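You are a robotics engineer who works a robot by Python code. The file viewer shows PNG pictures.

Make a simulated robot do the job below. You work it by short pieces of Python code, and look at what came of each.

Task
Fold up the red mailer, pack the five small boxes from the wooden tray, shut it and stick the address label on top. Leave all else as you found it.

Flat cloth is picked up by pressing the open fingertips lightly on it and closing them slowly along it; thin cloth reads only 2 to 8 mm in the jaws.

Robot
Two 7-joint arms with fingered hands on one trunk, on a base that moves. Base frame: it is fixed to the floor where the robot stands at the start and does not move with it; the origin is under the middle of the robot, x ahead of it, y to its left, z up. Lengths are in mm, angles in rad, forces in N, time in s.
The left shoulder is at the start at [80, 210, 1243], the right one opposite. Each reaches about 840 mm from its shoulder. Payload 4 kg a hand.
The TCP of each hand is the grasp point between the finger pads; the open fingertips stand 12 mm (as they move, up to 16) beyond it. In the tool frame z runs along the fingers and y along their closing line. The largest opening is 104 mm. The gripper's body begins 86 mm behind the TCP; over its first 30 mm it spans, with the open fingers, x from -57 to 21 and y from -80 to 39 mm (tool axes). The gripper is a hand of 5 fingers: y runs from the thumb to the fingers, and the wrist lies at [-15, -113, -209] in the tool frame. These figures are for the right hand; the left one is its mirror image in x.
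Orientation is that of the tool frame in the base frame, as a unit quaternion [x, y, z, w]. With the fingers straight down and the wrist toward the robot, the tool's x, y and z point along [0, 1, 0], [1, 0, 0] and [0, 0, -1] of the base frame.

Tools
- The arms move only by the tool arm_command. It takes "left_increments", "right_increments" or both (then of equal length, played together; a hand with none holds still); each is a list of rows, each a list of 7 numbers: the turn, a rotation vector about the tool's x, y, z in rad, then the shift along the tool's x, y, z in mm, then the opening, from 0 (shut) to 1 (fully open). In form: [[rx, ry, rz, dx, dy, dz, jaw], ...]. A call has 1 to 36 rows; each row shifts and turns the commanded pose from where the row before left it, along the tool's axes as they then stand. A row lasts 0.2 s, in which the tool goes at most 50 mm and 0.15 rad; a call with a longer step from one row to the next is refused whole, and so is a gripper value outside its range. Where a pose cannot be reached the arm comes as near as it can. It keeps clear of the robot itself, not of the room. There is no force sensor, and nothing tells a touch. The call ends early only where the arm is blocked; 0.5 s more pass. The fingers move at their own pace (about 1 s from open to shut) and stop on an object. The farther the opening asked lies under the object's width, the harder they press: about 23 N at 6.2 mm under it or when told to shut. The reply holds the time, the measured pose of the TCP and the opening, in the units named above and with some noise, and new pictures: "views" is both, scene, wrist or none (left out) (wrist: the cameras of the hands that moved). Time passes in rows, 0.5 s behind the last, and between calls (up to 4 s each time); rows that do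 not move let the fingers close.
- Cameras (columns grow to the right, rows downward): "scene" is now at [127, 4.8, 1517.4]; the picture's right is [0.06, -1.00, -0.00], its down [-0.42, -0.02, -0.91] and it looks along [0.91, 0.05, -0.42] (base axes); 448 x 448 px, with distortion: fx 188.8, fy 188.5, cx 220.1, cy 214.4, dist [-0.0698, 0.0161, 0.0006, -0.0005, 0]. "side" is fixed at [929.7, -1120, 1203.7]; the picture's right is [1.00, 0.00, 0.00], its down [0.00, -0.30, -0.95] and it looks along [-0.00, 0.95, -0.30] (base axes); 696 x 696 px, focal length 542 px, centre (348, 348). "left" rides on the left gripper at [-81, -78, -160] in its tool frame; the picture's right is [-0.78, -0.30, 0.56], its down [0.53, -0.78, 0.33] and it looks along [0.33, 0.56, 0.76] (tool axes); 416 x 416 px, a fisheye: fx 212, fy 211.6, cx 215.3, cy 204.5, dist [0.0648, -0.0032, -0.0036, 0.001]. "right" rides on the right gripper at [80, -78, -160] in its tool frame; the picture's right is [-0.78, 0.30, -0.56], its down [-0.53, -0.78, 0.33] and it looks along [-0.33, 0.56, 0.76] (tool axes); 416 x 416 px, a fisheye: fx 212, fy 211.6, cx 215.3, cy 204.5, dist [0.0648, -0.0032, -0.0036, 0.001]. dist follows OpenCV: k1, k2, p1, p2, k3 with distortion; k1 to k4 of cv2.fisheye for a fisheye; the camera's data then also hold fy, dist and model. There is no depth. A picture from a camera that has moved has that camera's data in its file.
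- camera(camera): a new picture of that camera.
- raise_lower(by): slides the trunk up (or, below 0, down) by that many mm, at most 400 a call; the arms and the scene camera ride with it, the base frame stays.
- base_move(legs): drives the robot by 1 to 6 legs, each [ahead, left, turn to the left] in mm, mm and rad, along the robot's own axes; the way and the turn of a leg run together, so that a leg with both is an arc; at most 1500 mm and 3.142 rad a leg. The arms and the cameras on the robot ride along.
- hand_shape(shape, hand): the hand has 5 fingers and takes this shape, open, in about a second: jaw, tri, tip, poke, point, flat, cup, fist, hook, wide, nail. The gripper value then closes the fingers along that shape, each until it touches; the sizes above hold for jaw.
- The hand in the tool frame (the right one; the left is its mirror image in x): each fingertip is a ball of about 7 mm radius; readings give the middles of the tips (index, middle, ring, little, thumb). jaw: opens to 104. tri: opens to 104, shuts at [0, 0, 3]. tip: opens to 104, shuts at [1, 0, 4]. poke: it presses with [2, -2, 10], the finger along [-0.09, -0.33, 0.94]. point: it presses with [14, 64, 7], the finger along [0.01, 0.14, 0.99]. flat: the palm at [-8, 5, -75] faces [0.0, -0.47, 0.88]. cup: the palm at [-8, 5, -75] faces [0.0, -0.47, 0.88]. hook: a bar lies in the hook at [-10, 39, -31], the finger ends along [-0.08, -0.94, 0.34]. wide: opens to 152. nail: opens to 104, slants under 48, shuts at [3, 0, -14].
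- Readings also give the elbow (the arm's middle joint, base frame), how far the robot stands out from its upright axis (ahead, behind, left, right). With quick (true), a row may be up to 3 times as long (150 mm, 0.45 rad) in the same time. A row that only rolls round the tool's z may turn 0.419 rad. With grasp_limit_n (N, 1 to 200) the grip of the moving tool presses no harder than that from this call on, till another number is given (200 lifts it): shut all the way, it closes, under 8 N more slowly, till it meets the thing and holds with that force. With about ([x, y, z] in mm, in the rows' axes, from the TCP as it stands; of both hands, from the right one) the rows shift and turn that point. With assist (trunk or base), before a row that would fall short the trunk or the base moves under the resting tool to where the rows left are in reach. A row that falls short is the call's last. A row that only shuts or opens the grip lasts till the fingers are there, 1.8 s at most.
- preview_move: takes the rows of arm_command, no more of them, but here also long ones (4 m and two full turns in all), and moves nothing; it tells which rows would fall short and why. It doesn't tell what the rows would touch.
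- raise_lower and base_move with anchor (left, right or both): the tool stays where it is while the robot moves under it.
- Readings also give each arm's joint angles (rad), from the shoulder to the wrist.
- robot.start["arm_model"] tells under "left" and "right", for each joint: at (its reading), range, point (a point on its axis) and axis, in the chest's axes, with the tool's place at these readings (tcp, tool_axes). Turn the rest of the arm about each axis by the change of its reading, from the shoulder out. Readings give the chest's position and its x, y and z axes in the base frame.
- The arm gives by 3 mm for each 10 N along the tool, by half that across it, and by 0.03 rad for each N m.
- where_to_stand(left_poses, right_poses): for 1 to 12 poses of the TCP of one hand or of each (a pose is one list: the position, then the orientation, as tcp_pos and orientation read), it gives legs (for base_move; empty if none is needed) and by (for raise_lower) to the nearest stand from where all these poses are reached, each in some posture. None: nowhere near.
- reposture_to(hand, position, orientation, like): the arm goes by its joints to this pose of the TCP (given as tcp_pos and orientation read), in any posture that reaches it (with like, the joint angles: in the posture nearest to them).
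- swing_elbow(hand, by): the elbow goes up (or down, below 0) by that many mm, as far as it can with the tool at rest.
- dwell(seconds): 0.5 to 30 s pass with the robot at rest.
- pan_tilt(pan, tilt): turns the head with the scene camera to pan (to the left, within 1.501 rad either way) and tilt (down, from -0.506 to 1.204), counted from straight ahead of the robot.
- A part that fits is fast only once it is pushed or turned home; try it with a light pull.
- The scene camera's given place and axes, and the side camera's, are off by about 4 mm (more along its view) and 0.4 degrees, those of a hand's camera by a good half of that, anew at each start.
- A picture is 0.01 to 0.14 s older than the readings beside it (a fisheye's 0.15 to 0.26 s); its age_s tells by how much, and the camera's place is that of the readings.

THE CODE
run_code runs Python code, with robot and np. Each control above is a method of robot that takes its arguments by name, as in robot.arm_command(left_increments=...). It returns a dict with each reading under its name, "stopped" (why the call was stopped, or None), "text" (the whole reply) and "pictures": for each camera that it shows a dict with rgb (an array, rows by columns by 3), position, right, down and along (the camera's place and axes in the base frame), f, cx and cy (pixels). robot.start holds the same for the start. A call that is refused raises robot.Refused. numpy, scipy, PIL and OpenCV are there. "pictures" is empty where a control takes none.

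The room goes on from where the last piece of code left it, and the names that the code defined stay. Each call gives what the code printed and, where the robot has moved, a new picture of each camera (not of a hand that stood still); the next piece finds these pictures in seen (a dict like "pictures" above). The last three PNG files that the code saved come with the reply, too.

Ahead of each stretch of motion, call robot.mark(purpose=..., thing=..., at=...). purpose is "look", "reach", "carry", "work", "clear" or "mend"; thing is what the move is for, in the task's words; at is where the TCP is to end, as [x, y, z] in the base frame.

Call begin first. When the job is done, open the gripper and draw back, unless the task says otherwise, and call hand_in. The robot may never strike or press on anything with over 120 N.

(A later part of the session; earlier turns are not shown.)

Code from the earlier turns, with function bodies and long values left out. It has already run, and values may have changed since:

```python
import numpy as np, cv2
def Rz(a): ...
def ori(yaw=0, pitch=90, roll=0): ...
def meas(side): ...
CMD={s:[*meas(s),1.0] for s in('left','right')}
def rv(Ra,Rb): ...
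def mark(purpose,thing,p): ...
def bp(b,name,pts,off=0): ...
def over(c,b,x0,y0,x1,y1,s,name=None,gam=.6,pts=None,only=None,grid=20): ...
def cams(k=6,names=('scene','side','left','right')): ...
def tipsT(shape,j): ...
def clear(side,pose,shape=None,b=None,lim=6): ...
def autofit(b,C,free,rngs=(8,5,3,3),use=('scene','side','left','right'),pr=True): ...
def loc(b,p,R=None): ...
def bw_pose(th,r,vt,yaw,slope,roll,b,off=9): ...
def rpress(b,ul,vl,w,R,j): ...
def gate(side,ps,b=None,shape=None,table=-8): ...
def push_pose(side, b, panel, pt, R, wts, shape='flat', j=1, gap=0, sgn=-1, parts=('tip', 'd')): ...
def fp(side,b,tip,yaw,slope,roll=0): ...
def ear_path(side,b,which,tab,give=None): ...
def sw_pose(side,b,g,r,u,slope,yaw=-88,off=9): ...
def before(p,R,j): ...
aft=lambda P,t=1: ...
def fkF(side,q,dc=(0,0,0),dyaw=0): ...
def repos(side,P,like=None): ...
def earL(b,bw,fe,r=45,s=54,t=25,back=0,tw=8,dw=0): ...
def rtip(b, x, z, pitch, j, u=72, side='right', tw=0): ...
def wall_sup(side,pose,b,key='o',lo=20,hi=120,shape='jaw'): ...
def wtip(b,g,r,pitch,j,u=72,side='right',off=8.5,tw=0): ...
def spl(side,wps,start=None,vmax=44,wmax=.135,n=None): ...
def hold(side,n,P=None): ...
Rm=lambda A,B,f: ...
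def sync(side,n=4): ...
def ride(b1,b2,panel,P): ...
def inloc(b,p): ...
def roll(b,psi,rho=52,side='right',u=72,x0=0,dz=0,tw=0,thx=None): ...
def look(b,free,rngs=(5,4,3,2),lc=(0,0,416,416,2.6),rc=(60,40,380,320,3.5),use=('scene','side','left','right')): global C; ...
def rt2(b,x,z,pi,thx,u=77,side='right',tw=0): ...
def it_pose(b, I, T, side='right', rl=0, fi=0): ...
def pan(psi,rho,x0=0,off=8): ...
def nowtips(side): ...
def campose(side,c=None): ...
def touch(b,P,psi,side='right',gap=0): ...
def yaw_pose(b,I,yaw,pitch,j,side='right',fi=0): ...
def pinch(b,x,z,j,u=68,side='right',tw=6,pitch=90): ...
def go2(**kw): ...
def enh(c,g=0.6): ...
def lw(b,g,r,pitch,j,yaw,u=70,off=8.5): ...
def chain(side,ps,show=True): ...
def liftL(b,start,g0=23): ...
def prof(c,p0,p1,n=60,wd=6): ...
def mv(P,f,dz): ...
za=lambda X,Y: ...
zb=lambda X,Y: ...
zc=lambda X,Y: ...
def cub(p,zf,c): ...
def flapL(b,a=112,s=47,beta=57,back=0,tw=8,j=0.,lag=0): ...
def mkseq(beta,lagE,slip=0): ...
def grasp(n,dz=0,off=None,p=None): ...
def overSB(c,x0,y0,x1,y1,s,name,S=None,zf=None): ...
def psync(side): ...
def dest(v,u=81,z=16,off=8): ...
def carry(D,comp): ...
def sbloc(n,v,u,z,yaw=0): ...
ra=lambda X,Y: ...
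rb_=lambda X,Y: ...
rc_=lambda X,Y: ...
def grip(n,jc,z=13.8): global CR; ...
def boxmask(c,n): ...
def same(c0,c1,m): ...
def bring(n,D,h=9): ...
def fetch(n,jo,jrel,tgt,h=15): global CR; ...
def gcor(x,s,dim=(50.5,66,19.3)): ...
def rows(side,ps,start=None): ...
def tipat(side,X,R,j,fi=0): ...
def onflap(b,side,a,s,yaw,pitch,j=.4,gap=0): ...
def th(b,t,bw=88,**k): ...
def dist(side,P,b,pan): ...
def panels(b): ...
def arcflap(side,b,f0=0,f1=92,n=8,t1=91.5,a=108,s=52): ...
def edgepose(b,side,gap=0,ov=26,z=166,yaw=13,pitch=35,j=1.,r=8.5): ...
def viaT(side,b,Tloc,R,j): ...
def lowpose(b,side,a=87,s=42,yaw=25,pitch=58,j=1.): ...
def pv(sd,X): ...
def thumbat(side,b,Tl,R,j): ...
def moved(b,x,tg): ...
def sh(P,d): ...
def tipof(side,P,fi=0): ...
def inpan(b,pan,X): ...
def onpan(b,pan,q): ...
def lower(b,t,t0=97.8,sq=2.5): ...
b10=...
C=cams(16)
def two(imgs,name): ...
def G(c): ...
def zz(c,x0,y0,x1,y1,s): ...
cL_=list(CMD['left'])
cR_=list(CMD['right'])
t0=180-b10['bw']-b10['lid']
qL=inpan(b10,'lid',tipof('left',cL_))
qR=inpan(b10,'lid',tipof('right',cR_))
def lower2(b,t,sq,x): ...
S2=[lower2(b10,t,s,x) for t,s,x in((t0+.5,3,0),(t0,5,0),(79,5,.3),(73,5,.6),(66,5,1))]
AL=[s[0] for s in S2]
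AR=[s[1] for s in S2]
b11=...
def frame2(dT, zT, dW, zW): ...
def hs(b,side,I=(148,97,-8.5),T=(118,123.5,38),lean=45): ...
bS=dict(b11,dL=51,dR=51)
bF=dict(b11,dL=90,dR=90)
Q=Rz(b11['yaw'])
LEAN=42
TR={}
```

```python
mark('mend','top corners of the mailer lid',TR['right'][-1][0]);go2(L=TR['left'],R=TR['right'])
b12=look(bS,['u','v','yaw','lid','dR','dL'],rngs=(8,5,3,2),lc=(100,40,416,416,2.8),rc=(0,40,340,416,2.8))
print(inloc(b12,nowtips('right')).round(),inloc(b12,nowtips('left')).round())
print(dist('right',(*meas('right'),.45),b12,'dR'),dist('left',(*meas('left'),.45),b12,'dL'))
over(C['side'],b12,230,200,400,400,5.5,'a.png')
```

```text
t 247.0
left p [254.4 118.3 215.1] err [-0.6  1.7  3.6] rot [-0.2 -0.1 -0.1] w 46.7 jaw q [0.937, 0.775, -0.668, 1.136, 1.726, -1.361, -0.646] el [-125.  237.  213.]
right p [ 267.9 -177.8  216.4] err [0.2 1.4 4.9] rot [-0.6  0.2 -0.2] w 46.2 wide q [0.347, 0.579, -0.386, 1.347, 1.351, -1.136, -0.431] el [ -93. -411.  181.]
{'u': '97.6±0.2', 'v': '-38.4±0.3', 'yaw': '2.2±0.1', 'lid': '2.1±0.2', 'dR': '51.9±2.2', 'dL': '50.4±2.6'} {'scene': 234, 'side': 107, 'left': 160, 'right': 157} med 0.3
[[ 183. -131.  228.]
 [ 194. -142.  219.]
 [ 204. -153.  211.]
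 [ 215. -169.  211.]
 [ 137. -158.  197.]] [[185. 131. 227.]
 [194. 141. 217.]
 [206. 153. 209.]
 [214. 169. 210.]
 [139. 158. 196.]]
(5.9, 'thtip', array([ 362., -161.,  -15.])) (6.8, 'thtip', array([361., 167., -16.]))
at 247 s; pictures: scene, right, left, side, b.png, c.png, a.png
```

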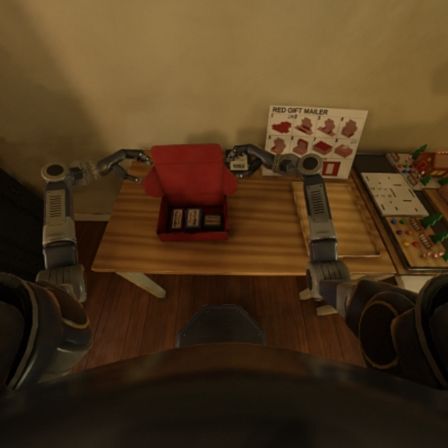

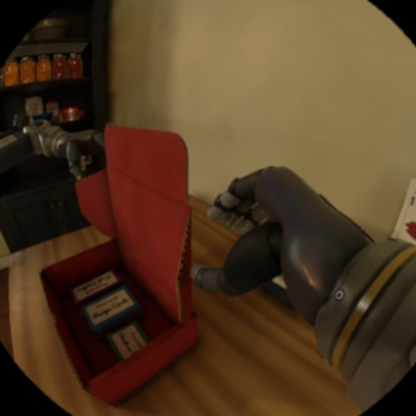

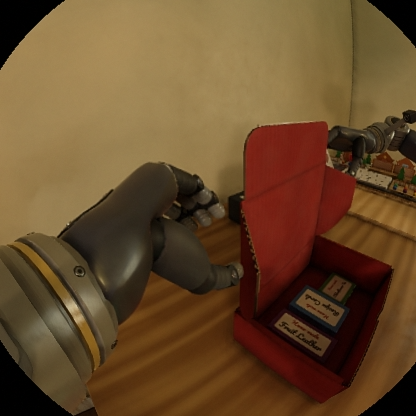

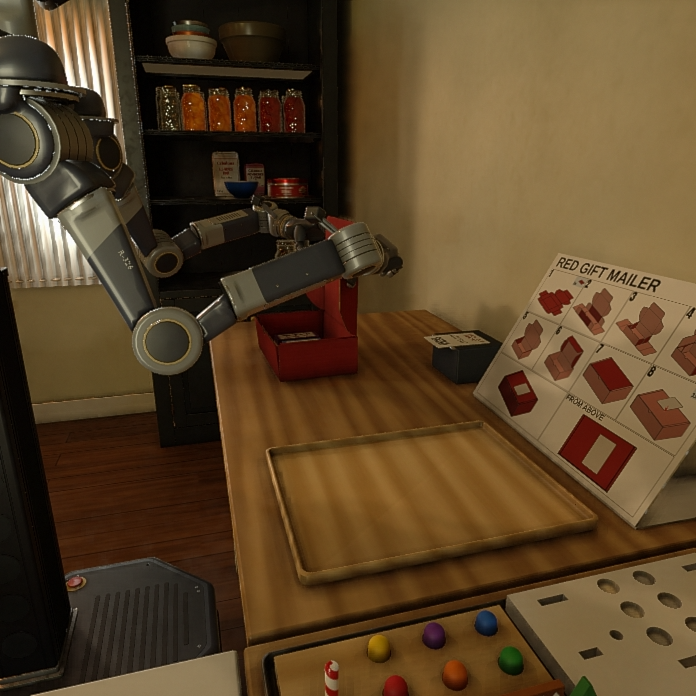

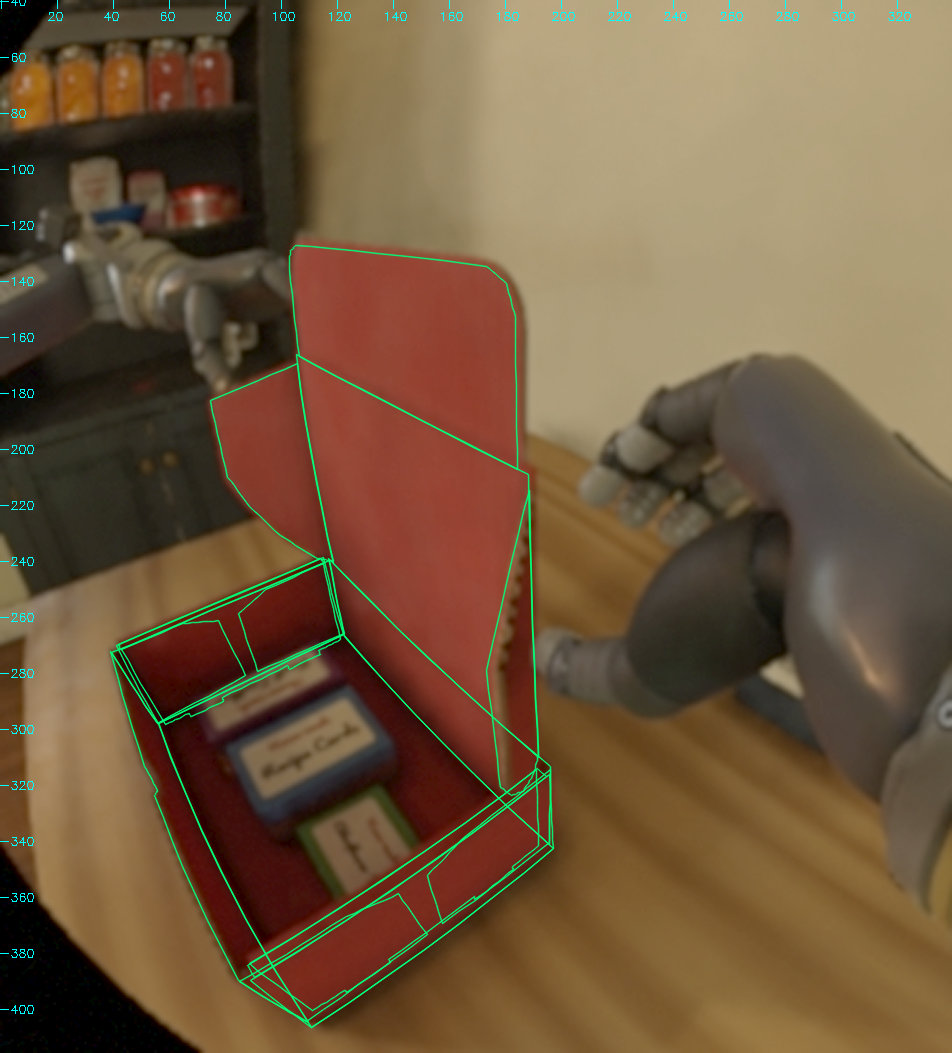

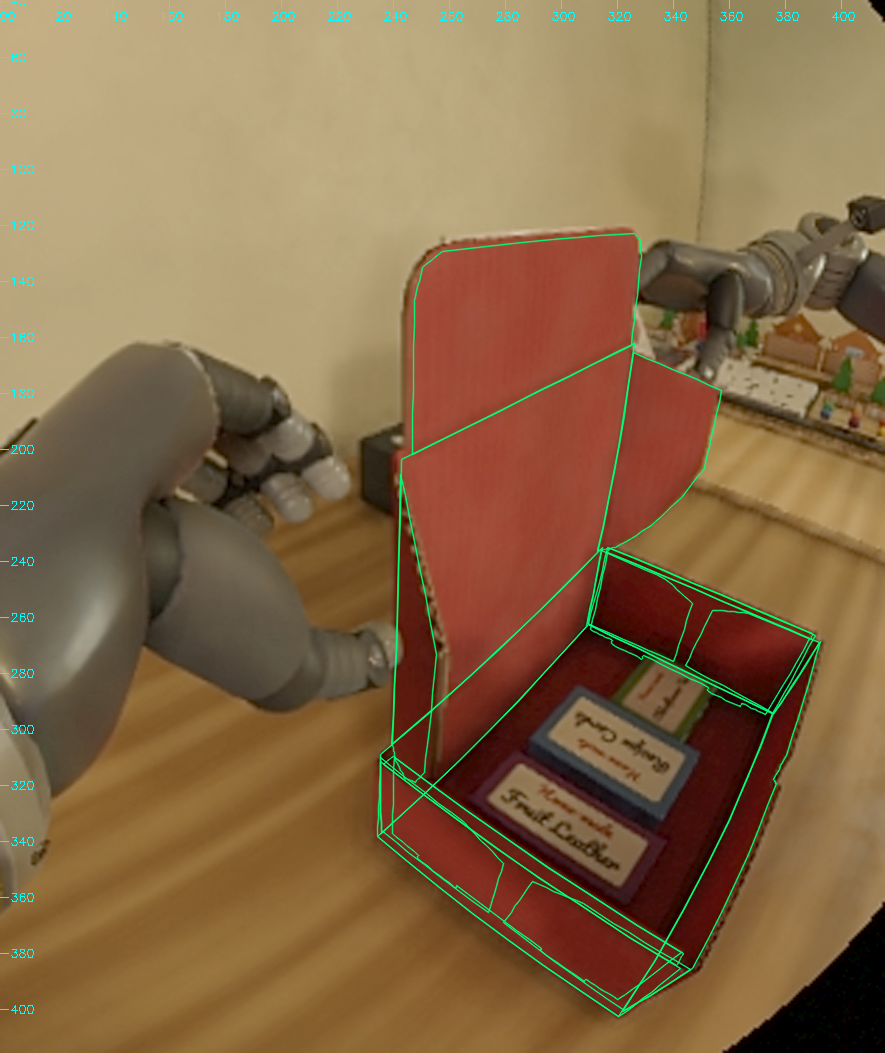

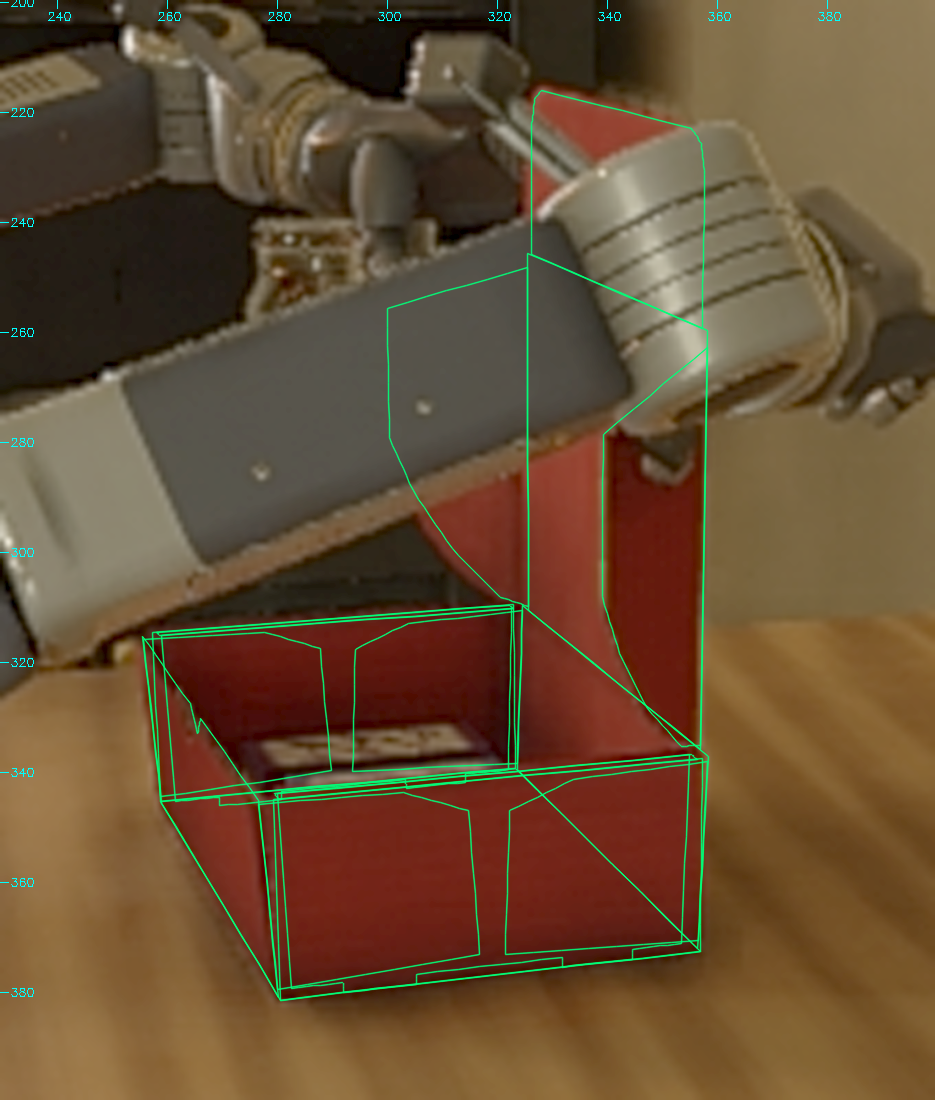

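```python
psync('left');psync('right')
b12=dict(b12,dL=52,dR=52)
def hs2(b,side,f,s,j=None):
    # hand as in the final hold, shifted so that the thumb lies on the flap folded by f
    sg=1 if side=='left' else -1;k='dL' if sg>0 else 'dR';P=hs(b,side,lean=LEAN)
    X=bp(dict(b,**{k:f}),k,(240.3+118,sg*(114.5+s)),-9)[0];return tipat(side,X,P[1],CMD[side][2],fi=4)
st_=[(54,45),(66,42),(79,39),(88,37.5),(93,37.5)]
AL=[hs2(b12,'left',f,s) for f,s in st_];AR=[hs2(b12,'right',f,s) for f,s in st_]
for a,(f,s) in zip(AL,st_): print(inloc(b12,a[0]).round(),dist('left',a,b12,'lid')[:2])
mark('work','both dust flaps of the mailer lid',AR[-1][0]);go2(L=AL,R=AR)
b13=look(dict(b12,dL=92,dR=92),['u','v','yaw','lid','dR','dL'],rngs=(8,5,3,2),lc=(150,80,416,416,3.4),rc=(0,80,300,416,3.4))
print(inloc(b13,nowtips('right')).round(),inloc(b13,nowtips('left')).round())
over(C['scene'],b13,130,130,270,260,8,'a.png')
```

```text
[162. 139. 212.] (8.5, 'f0tip')
[158. 130. 212.] (3.3, 'f0tip')
[156. 121. 212.] (1.4, 'f0tip')
[156. 115. 212.] (0.8, 'f0tip')
[155. 112. 212.] (0.1, 'f0tip')
t 248.5
left p [248.9  78.9 209.3] err [ 0.6 -0.6 -2.7] rot [-0.  -0.1  0.4] w 46.5 jaw q [0.913, 0.709, -0.695, 1.243, 1.667, -1.309, -0.565] el [-131.  221.  204.]
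right p [ 253.6 -146.5  209.6] err [-3.3 -2.1 -2.4] rot [-0.6  0.1  0.1] w 47.4 wide q [0.302, 0.532, -0.414, 1.41, 1.283, -1.08, -0.342] el [-103. -399.  176.]
{'u': '96.9±0.2', 'v': '-38.7±0.3', 'yaw': '2.1±0.1', 'lid': '3.5±0.2', 'dR': '92.4±1.4', 'dL': '97.6±1.2'} {'scene': 228, 'side': 119, 'left': 130, 'right': 129} med 0.27
[[ 175.  -97.  224.]
 [ 185. -107.  214.]
 [ 196. -118.  206.]
 [ 206. -135.  205.]
 [ 129. -126.  193.]] [[178.  93. 223.]
 [188. 102. 213.]
 [198. 114. 205.]
 [208. 130. 206.]
 [131. 121. 192.]]
at 249 s; pictures: scene, right, left, side, b.png, c.png, a.png
```

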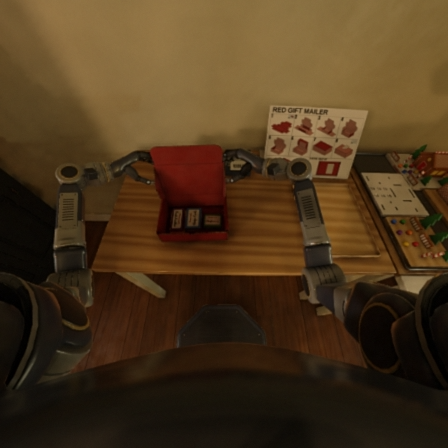

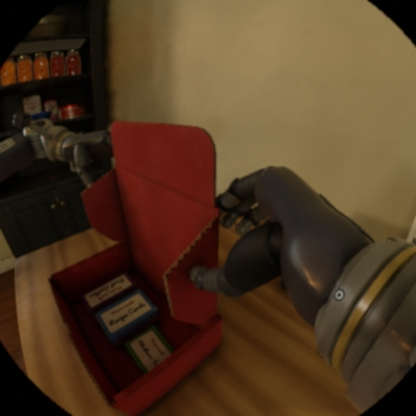

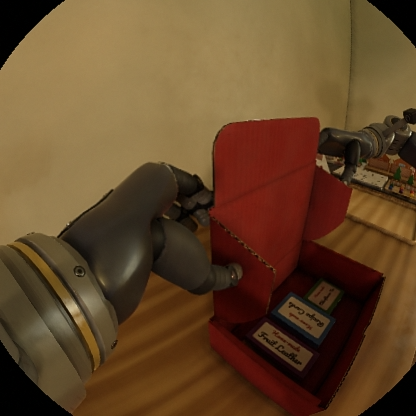

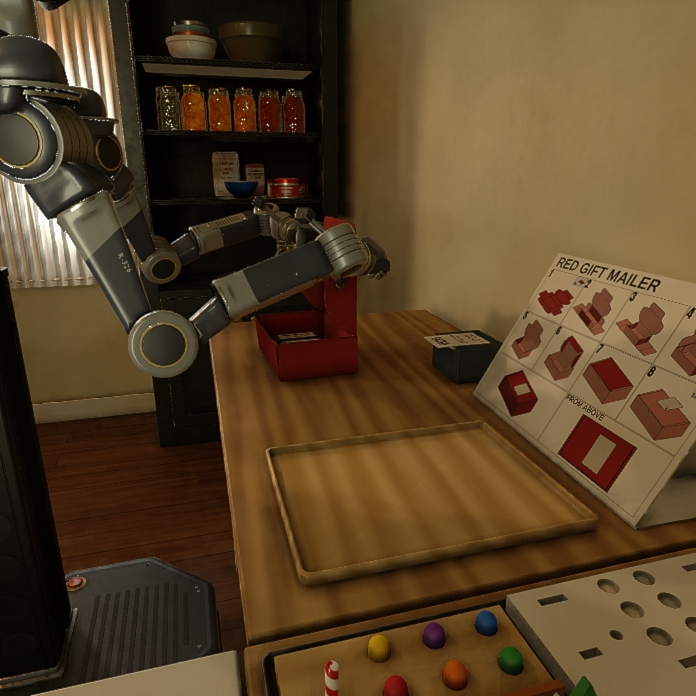

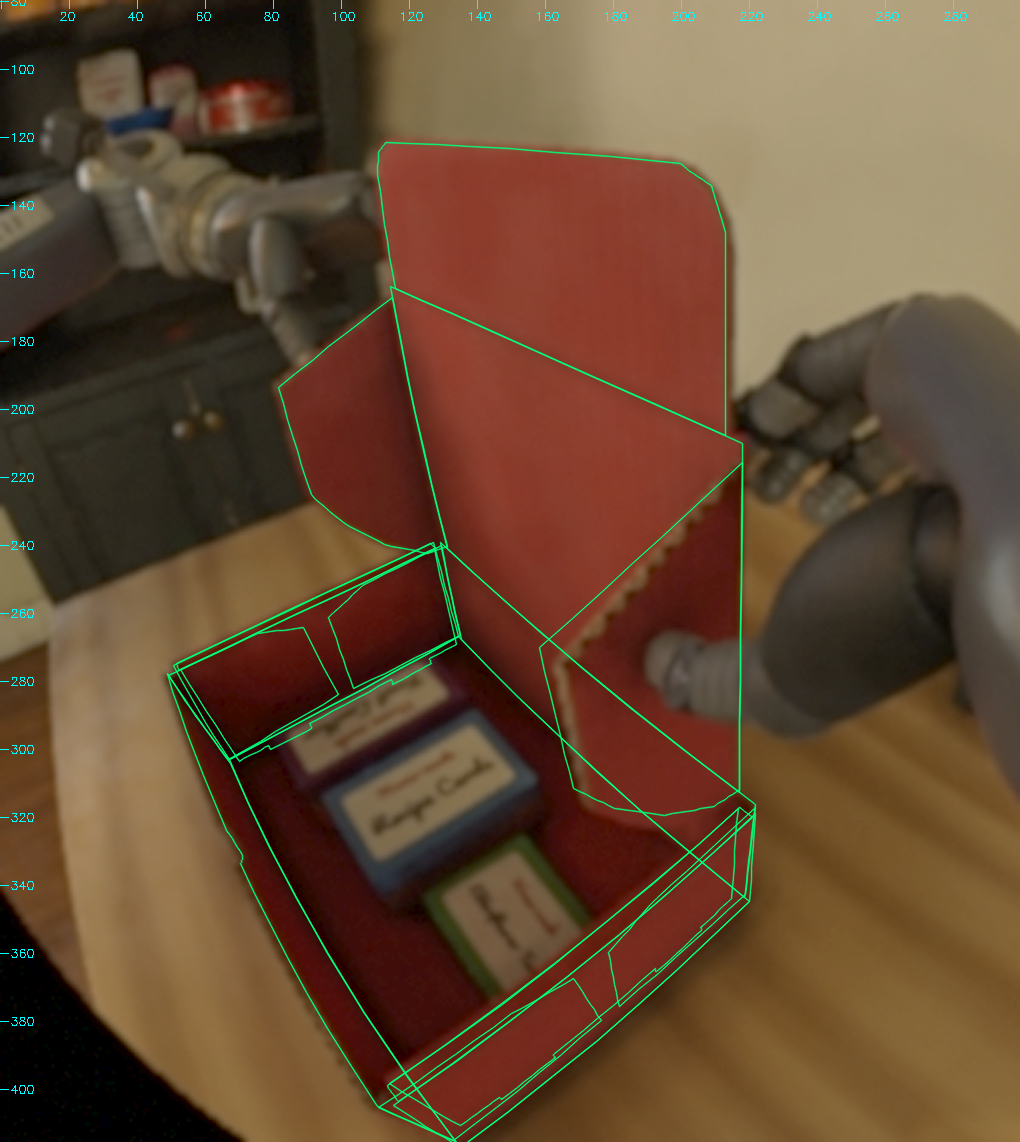

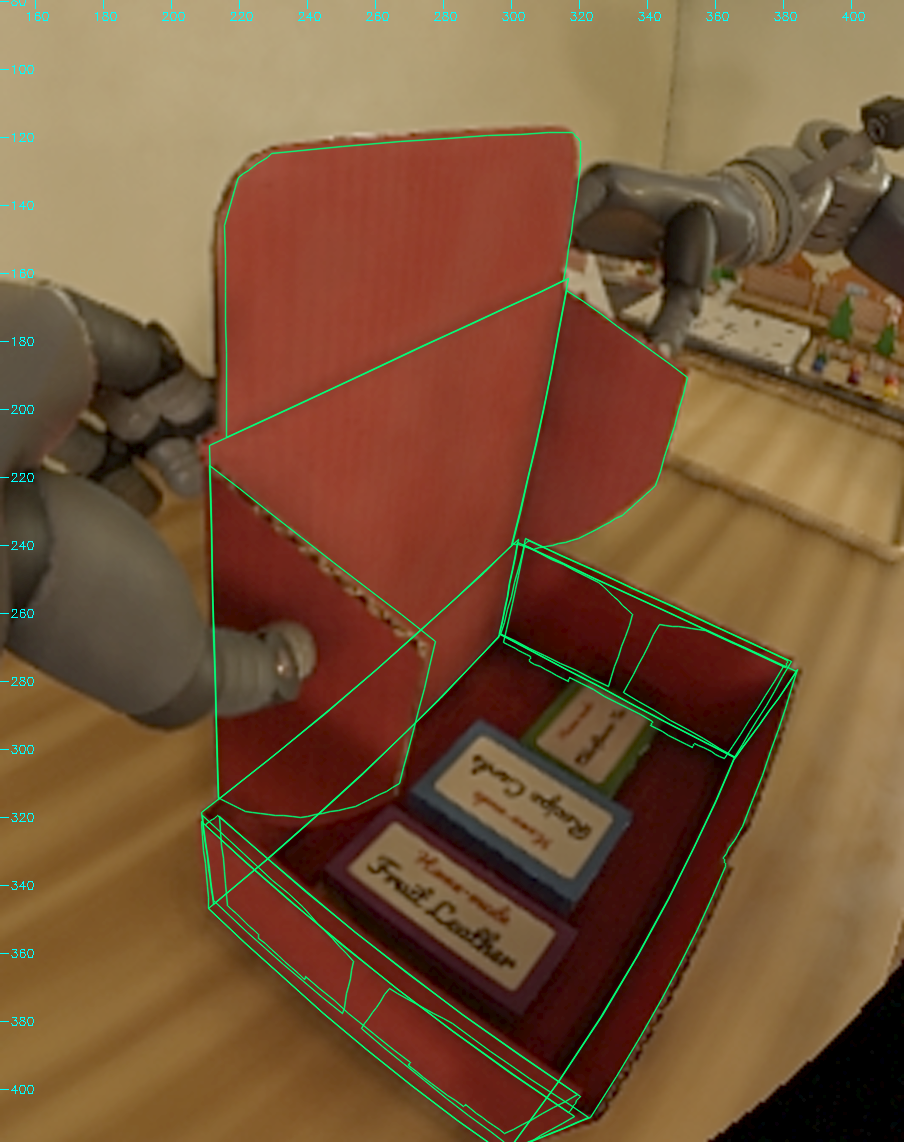

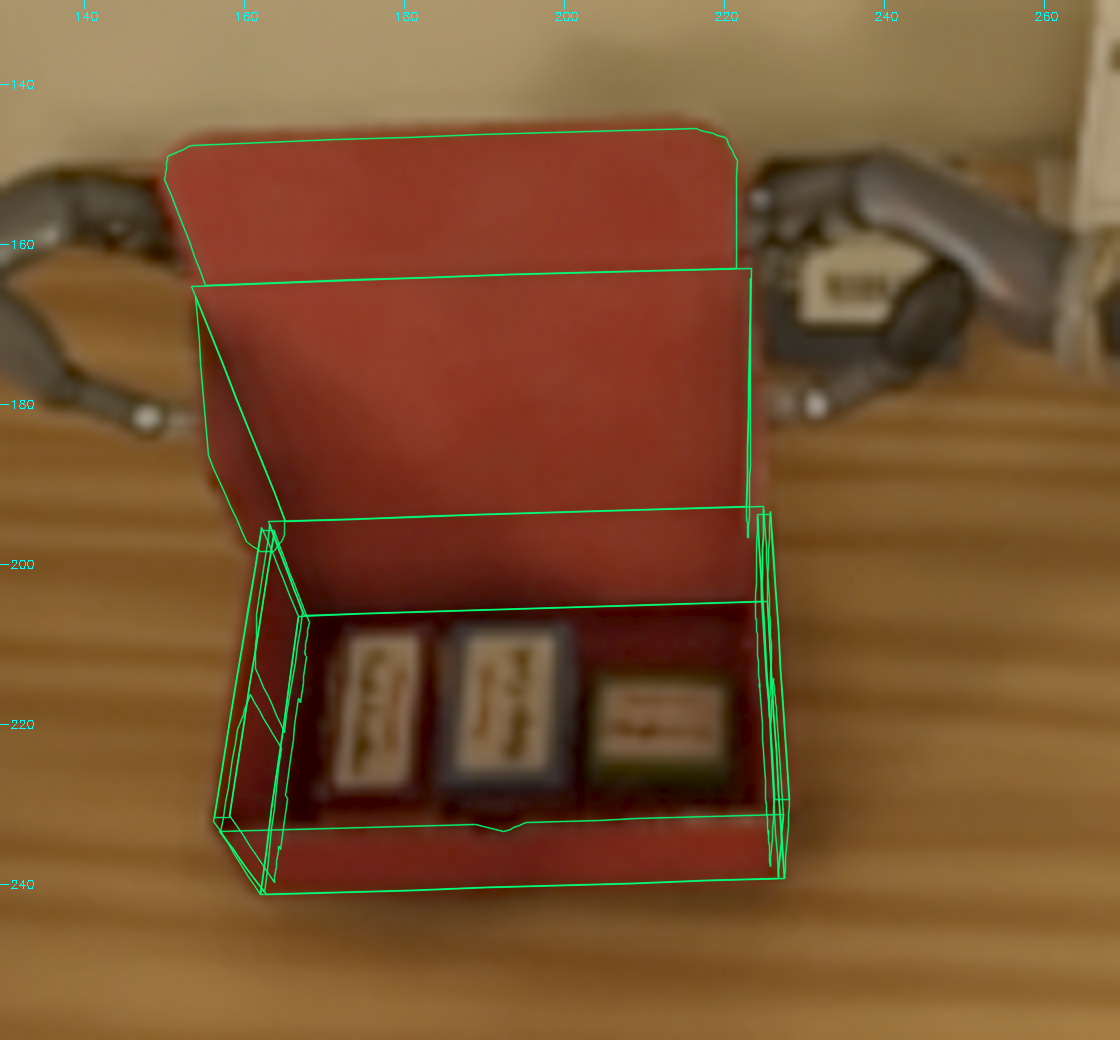

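```python
psync('left');psync('right')
cL_=list(CMD['left']);cR_=list(CMD['right']);t0=180-b13['bw']-b13['lid']
def rideL(b,t,P,d=(0,0,0),fr=1.):
    bb=th(b,t,bw=87.5);X=ride(b,bb,'lid',P);M=panels(bb)['lid'][0];return (X[0]+M[:3,:3]@np.array(d,float),X[1],X[2])
st_=[(t0,0),(85,-1.5),(80,-3.5),(74,-6),(68,-8)]
AL=[rideL(b13,t,cL_,(d,0,0)) for t,d in st_];AR=[rideL(b13,t,cR_,(d,4.5,-1.5)) for t,d in st_]
t=robot.preview_move(left_increments=rows('left',AL),right_increments=rows('right',AR))['text'];assert 'every row' in t,t
mark('work','mailer lid with its dust flaps',AR[-1][0]);go2(L=AL,R=AR)
C=cams();A_=None
b14=look(th(dict(b13,dL=95,dR=93),72,bw=87.5),['u','v','yaw','lid','dR','dL'],rngs=(12,8,5,3,2),lc=(150,80,416,416,3.4),rc=(0,80,300,416,3.4))
print(inloc(b14,nowtips('right')).round(),inloc(b14,nowtips('left')).round())
```

```text
t 250.0
left p [208.2  76.6 190.4] err [ 2.4 -0.7  0.9] rot [-0.1  0.3  0.1] w 46.5 jaw q [1.026, 0.44, -0.632, 1.391, 1.721, -1.342, -0.998] el [-184.  170.  163.]
right p [ 214.3 -147.3  189.3] err [ 2.4 -3.8  0.2] rot [-0.6 -0.3  0.2] w 47.3 wide q [0.33, 0.255, -0.38, 1.557, 1.438, -0.974, -0.885] el [-178. -378.  146.]
{'u': '96.5±0.2', 'v': '-38.9±0.4', 'yaw': '2.1±0.2', 'lid': '21.4±0.2', 'dR': '94.6±6.3', 'dL': '100.7±1.6'} {'scene': 215, 'side': 115, 'left': 143, 'right': 131} med 0.49
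[[ 129.  -92.  211.]
 [ 140. -102.  204.]
 [ 153. -114.  200.]
 [ 163. -129.  203.]
 [  94. -118.  165.]] [[129.  93. 210.]
 [141. 103. 204.]
 [154. 114. 200.]
 [163. 130. 204.]
 [ 95. 120. 166.]]
at 250 s; pictures: scene, right, left, side, a.png, b.png, c.png
```

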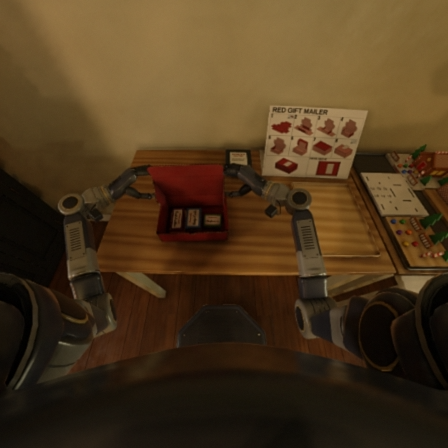

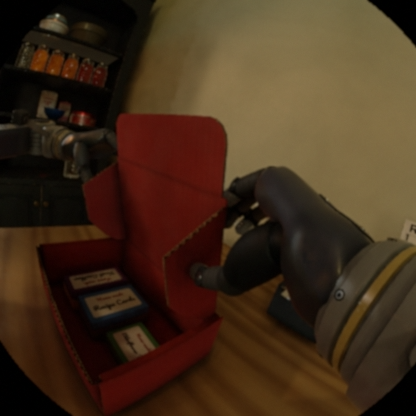

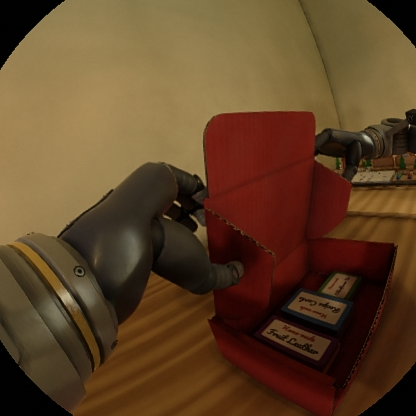

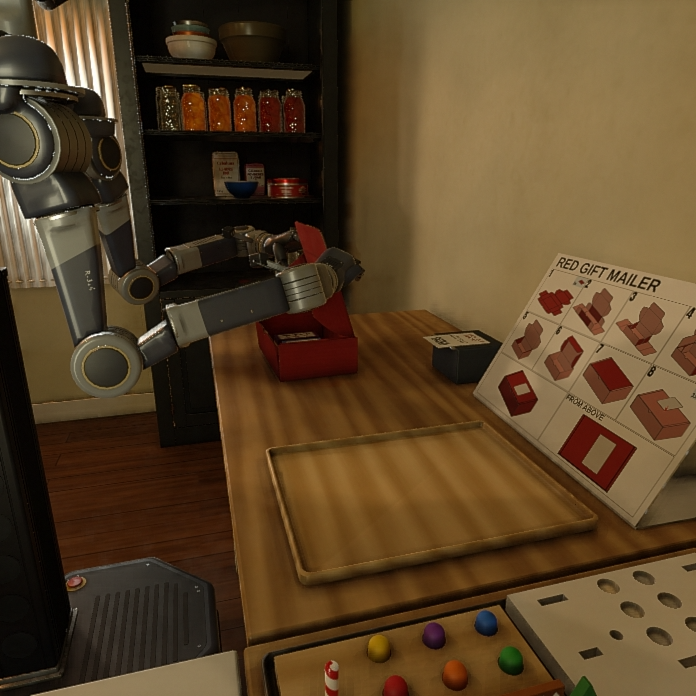

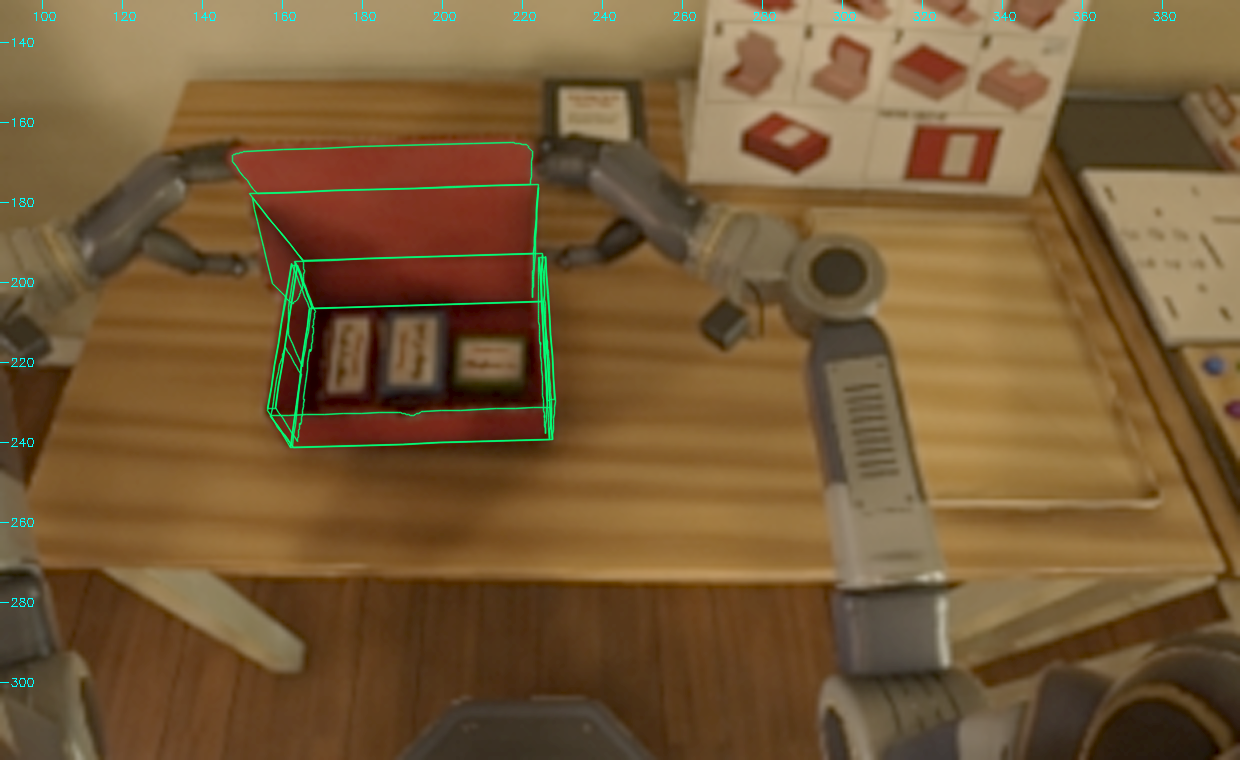

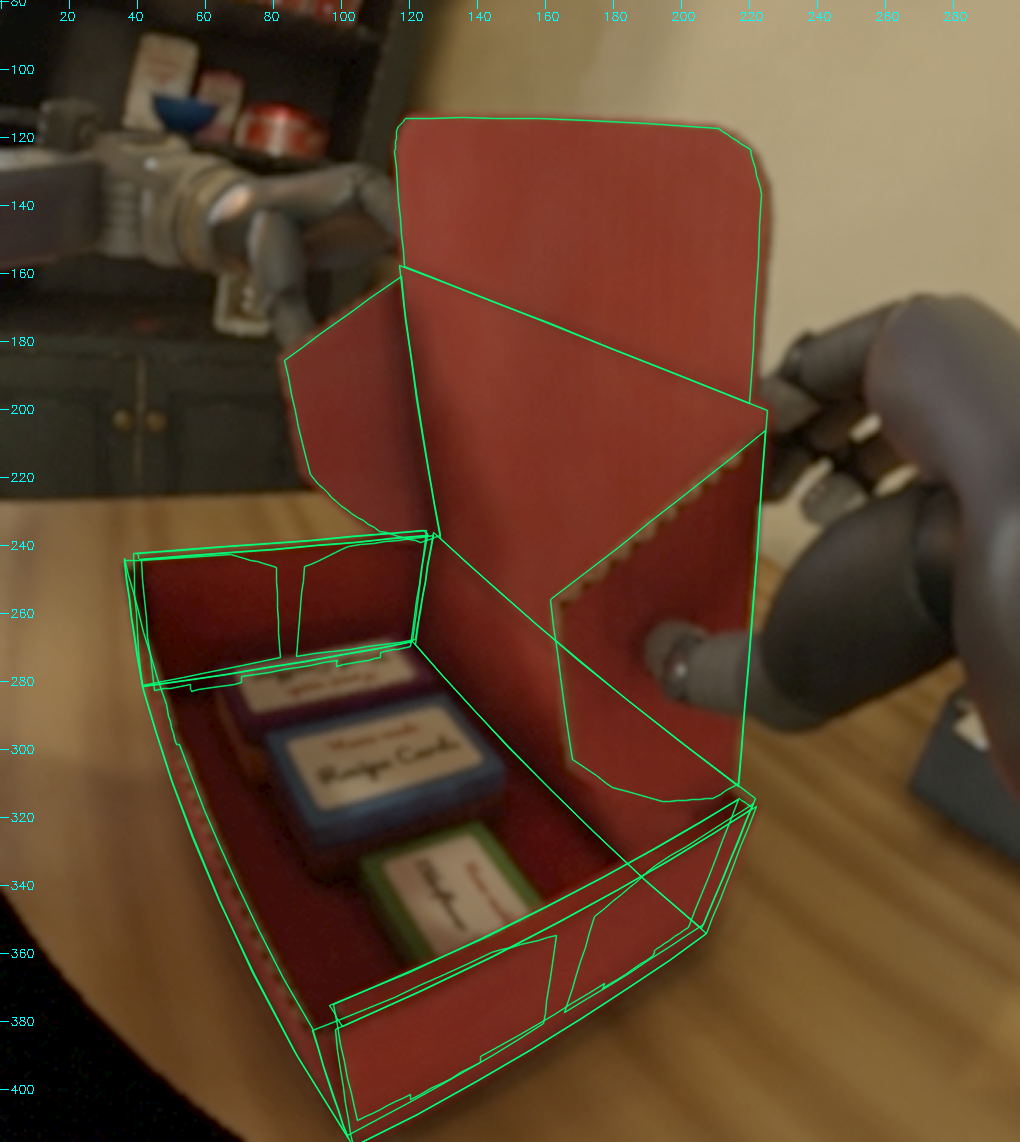

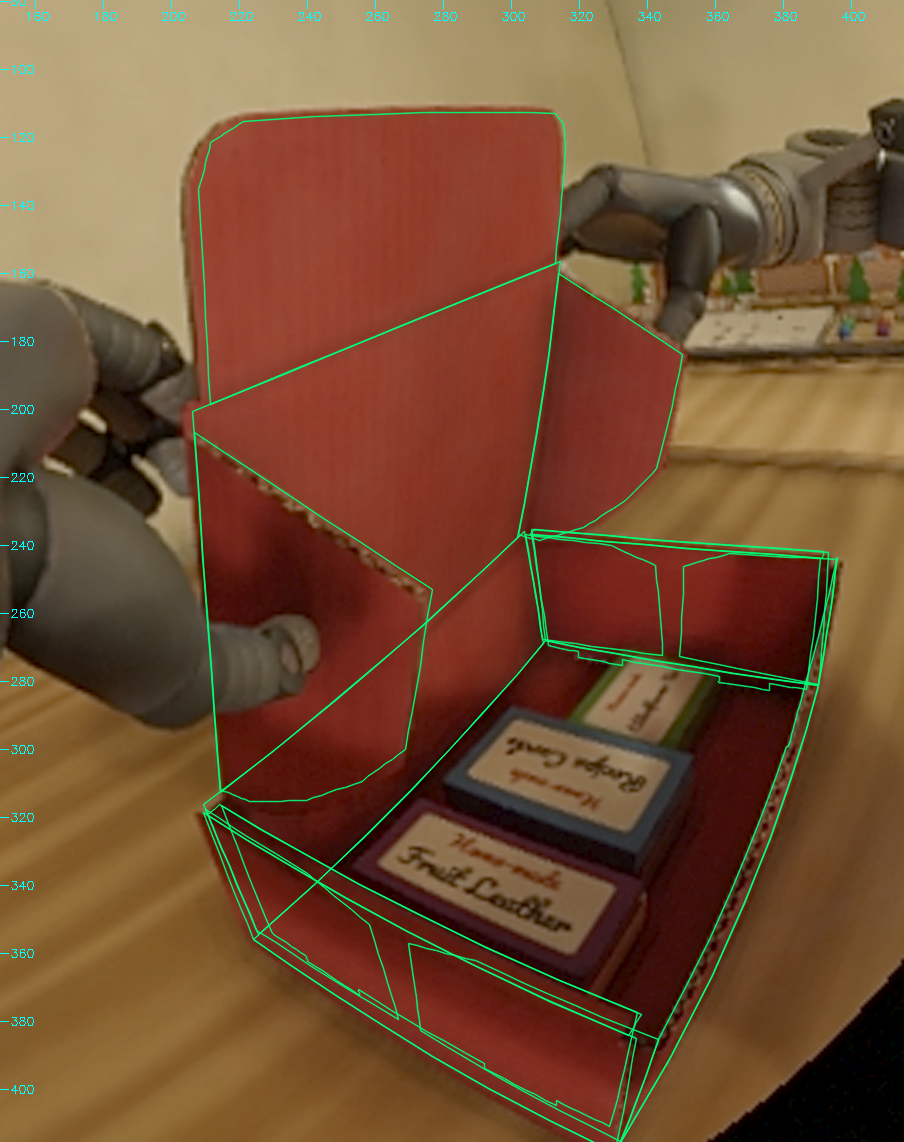

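```python
psync('left');psync('right')
cL_=list(CMD['left']);cR_=list(CMD['right']);t0=180-b14['bw']-b14['lid']
st_=[(66,0,.5),(59,0,1),(52,0,1.5),(45,0,2.5)]
AL=[rideL(b14,t,cL_,(d,o,0)) for t,d,o in st_];AR=[rideL(b14,t,cR_,(d,-o*1.3,0)) for t,d,o in st_]
bb=th(dict(b14,dL=93,dR=93),45,bw=87.5);print(clear('left',AL[-1],'jaw',bb,8),clear('right',AR[-1],'jaw',bb,8))
t=robot.preview_move(left_increments=rows('left',AL),right_increments=rows('right',AR))['text'];assert 'every row' in t,t
mark('work','mailer lid with its dust flaps',AR[-1][0]);go2(L=AL,R=AR)
b15=look(bb,['u','v','yaw','lid','dR','dL','tuck'],rngs=(8,5,3,2),lc=(150,80,416,416,3.4),rc=(0,80,300,416,3.4))
print(inloc(b15,nowtips('right')).round(),inloc(b15,nowtips('left')).round())
over(C['side'],b15,230,200,400,400,5.5,'a.png')
```

```text
{'lid': ('f0tip', 1), 'tuck': ('f0d', 6), 'dL': ('thtip', 2)} {'lid': ('f0tip', -1), 'tuck': ('f0d', 5), 'dR': ('f0d', 3)}
t 251.3
left p [162.1  79.3 154.7] err [-1.9  1.8 -1.9] rot [-0.3  0.6  0.1] w 45.9 jaw q [1.098, 0.222, -0.538, 1.312, 1.881, -1.541, -1.649] el [-221.  117.  145.]
right p [ 168.5 -150.3  154. ] err [-2.6  1.8 -0.7] rot [-0.5 -0.2  0.4] w 47.8 wide q [0.344, 0.028, -0.321, 1.484, 1.84, -1.073, -1.749] el [-243. -351.  140.]
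{'u': '95.4±0.2', 'v': '-38.9±0.3', 'yaw': '2.4±0.1', 'lid': '48.8±0.3', 'dR': '70.5±8.7', 'dL': '94.4±2.4', 'tuck': '-3.7±1.9'} {'scene': 179, 'side': 91, 'left': 149, 'right': 142} med 0.46
[[  75.  -95.  179.]
 [  88. -105.  179.]
 [ 101. -116.  181.]
 [ 108. -134.  188.]
 [  64. -123.  123.]] [[ 75.  96. 180.]
 [ 90. 105. 180.]
 [103. 116. 182.]
 [108. 133. 190.]
 [ 66. 121. 125.]]
at 251 s; pictures: scene, right, left, side, b.png, c.png, a.png
```

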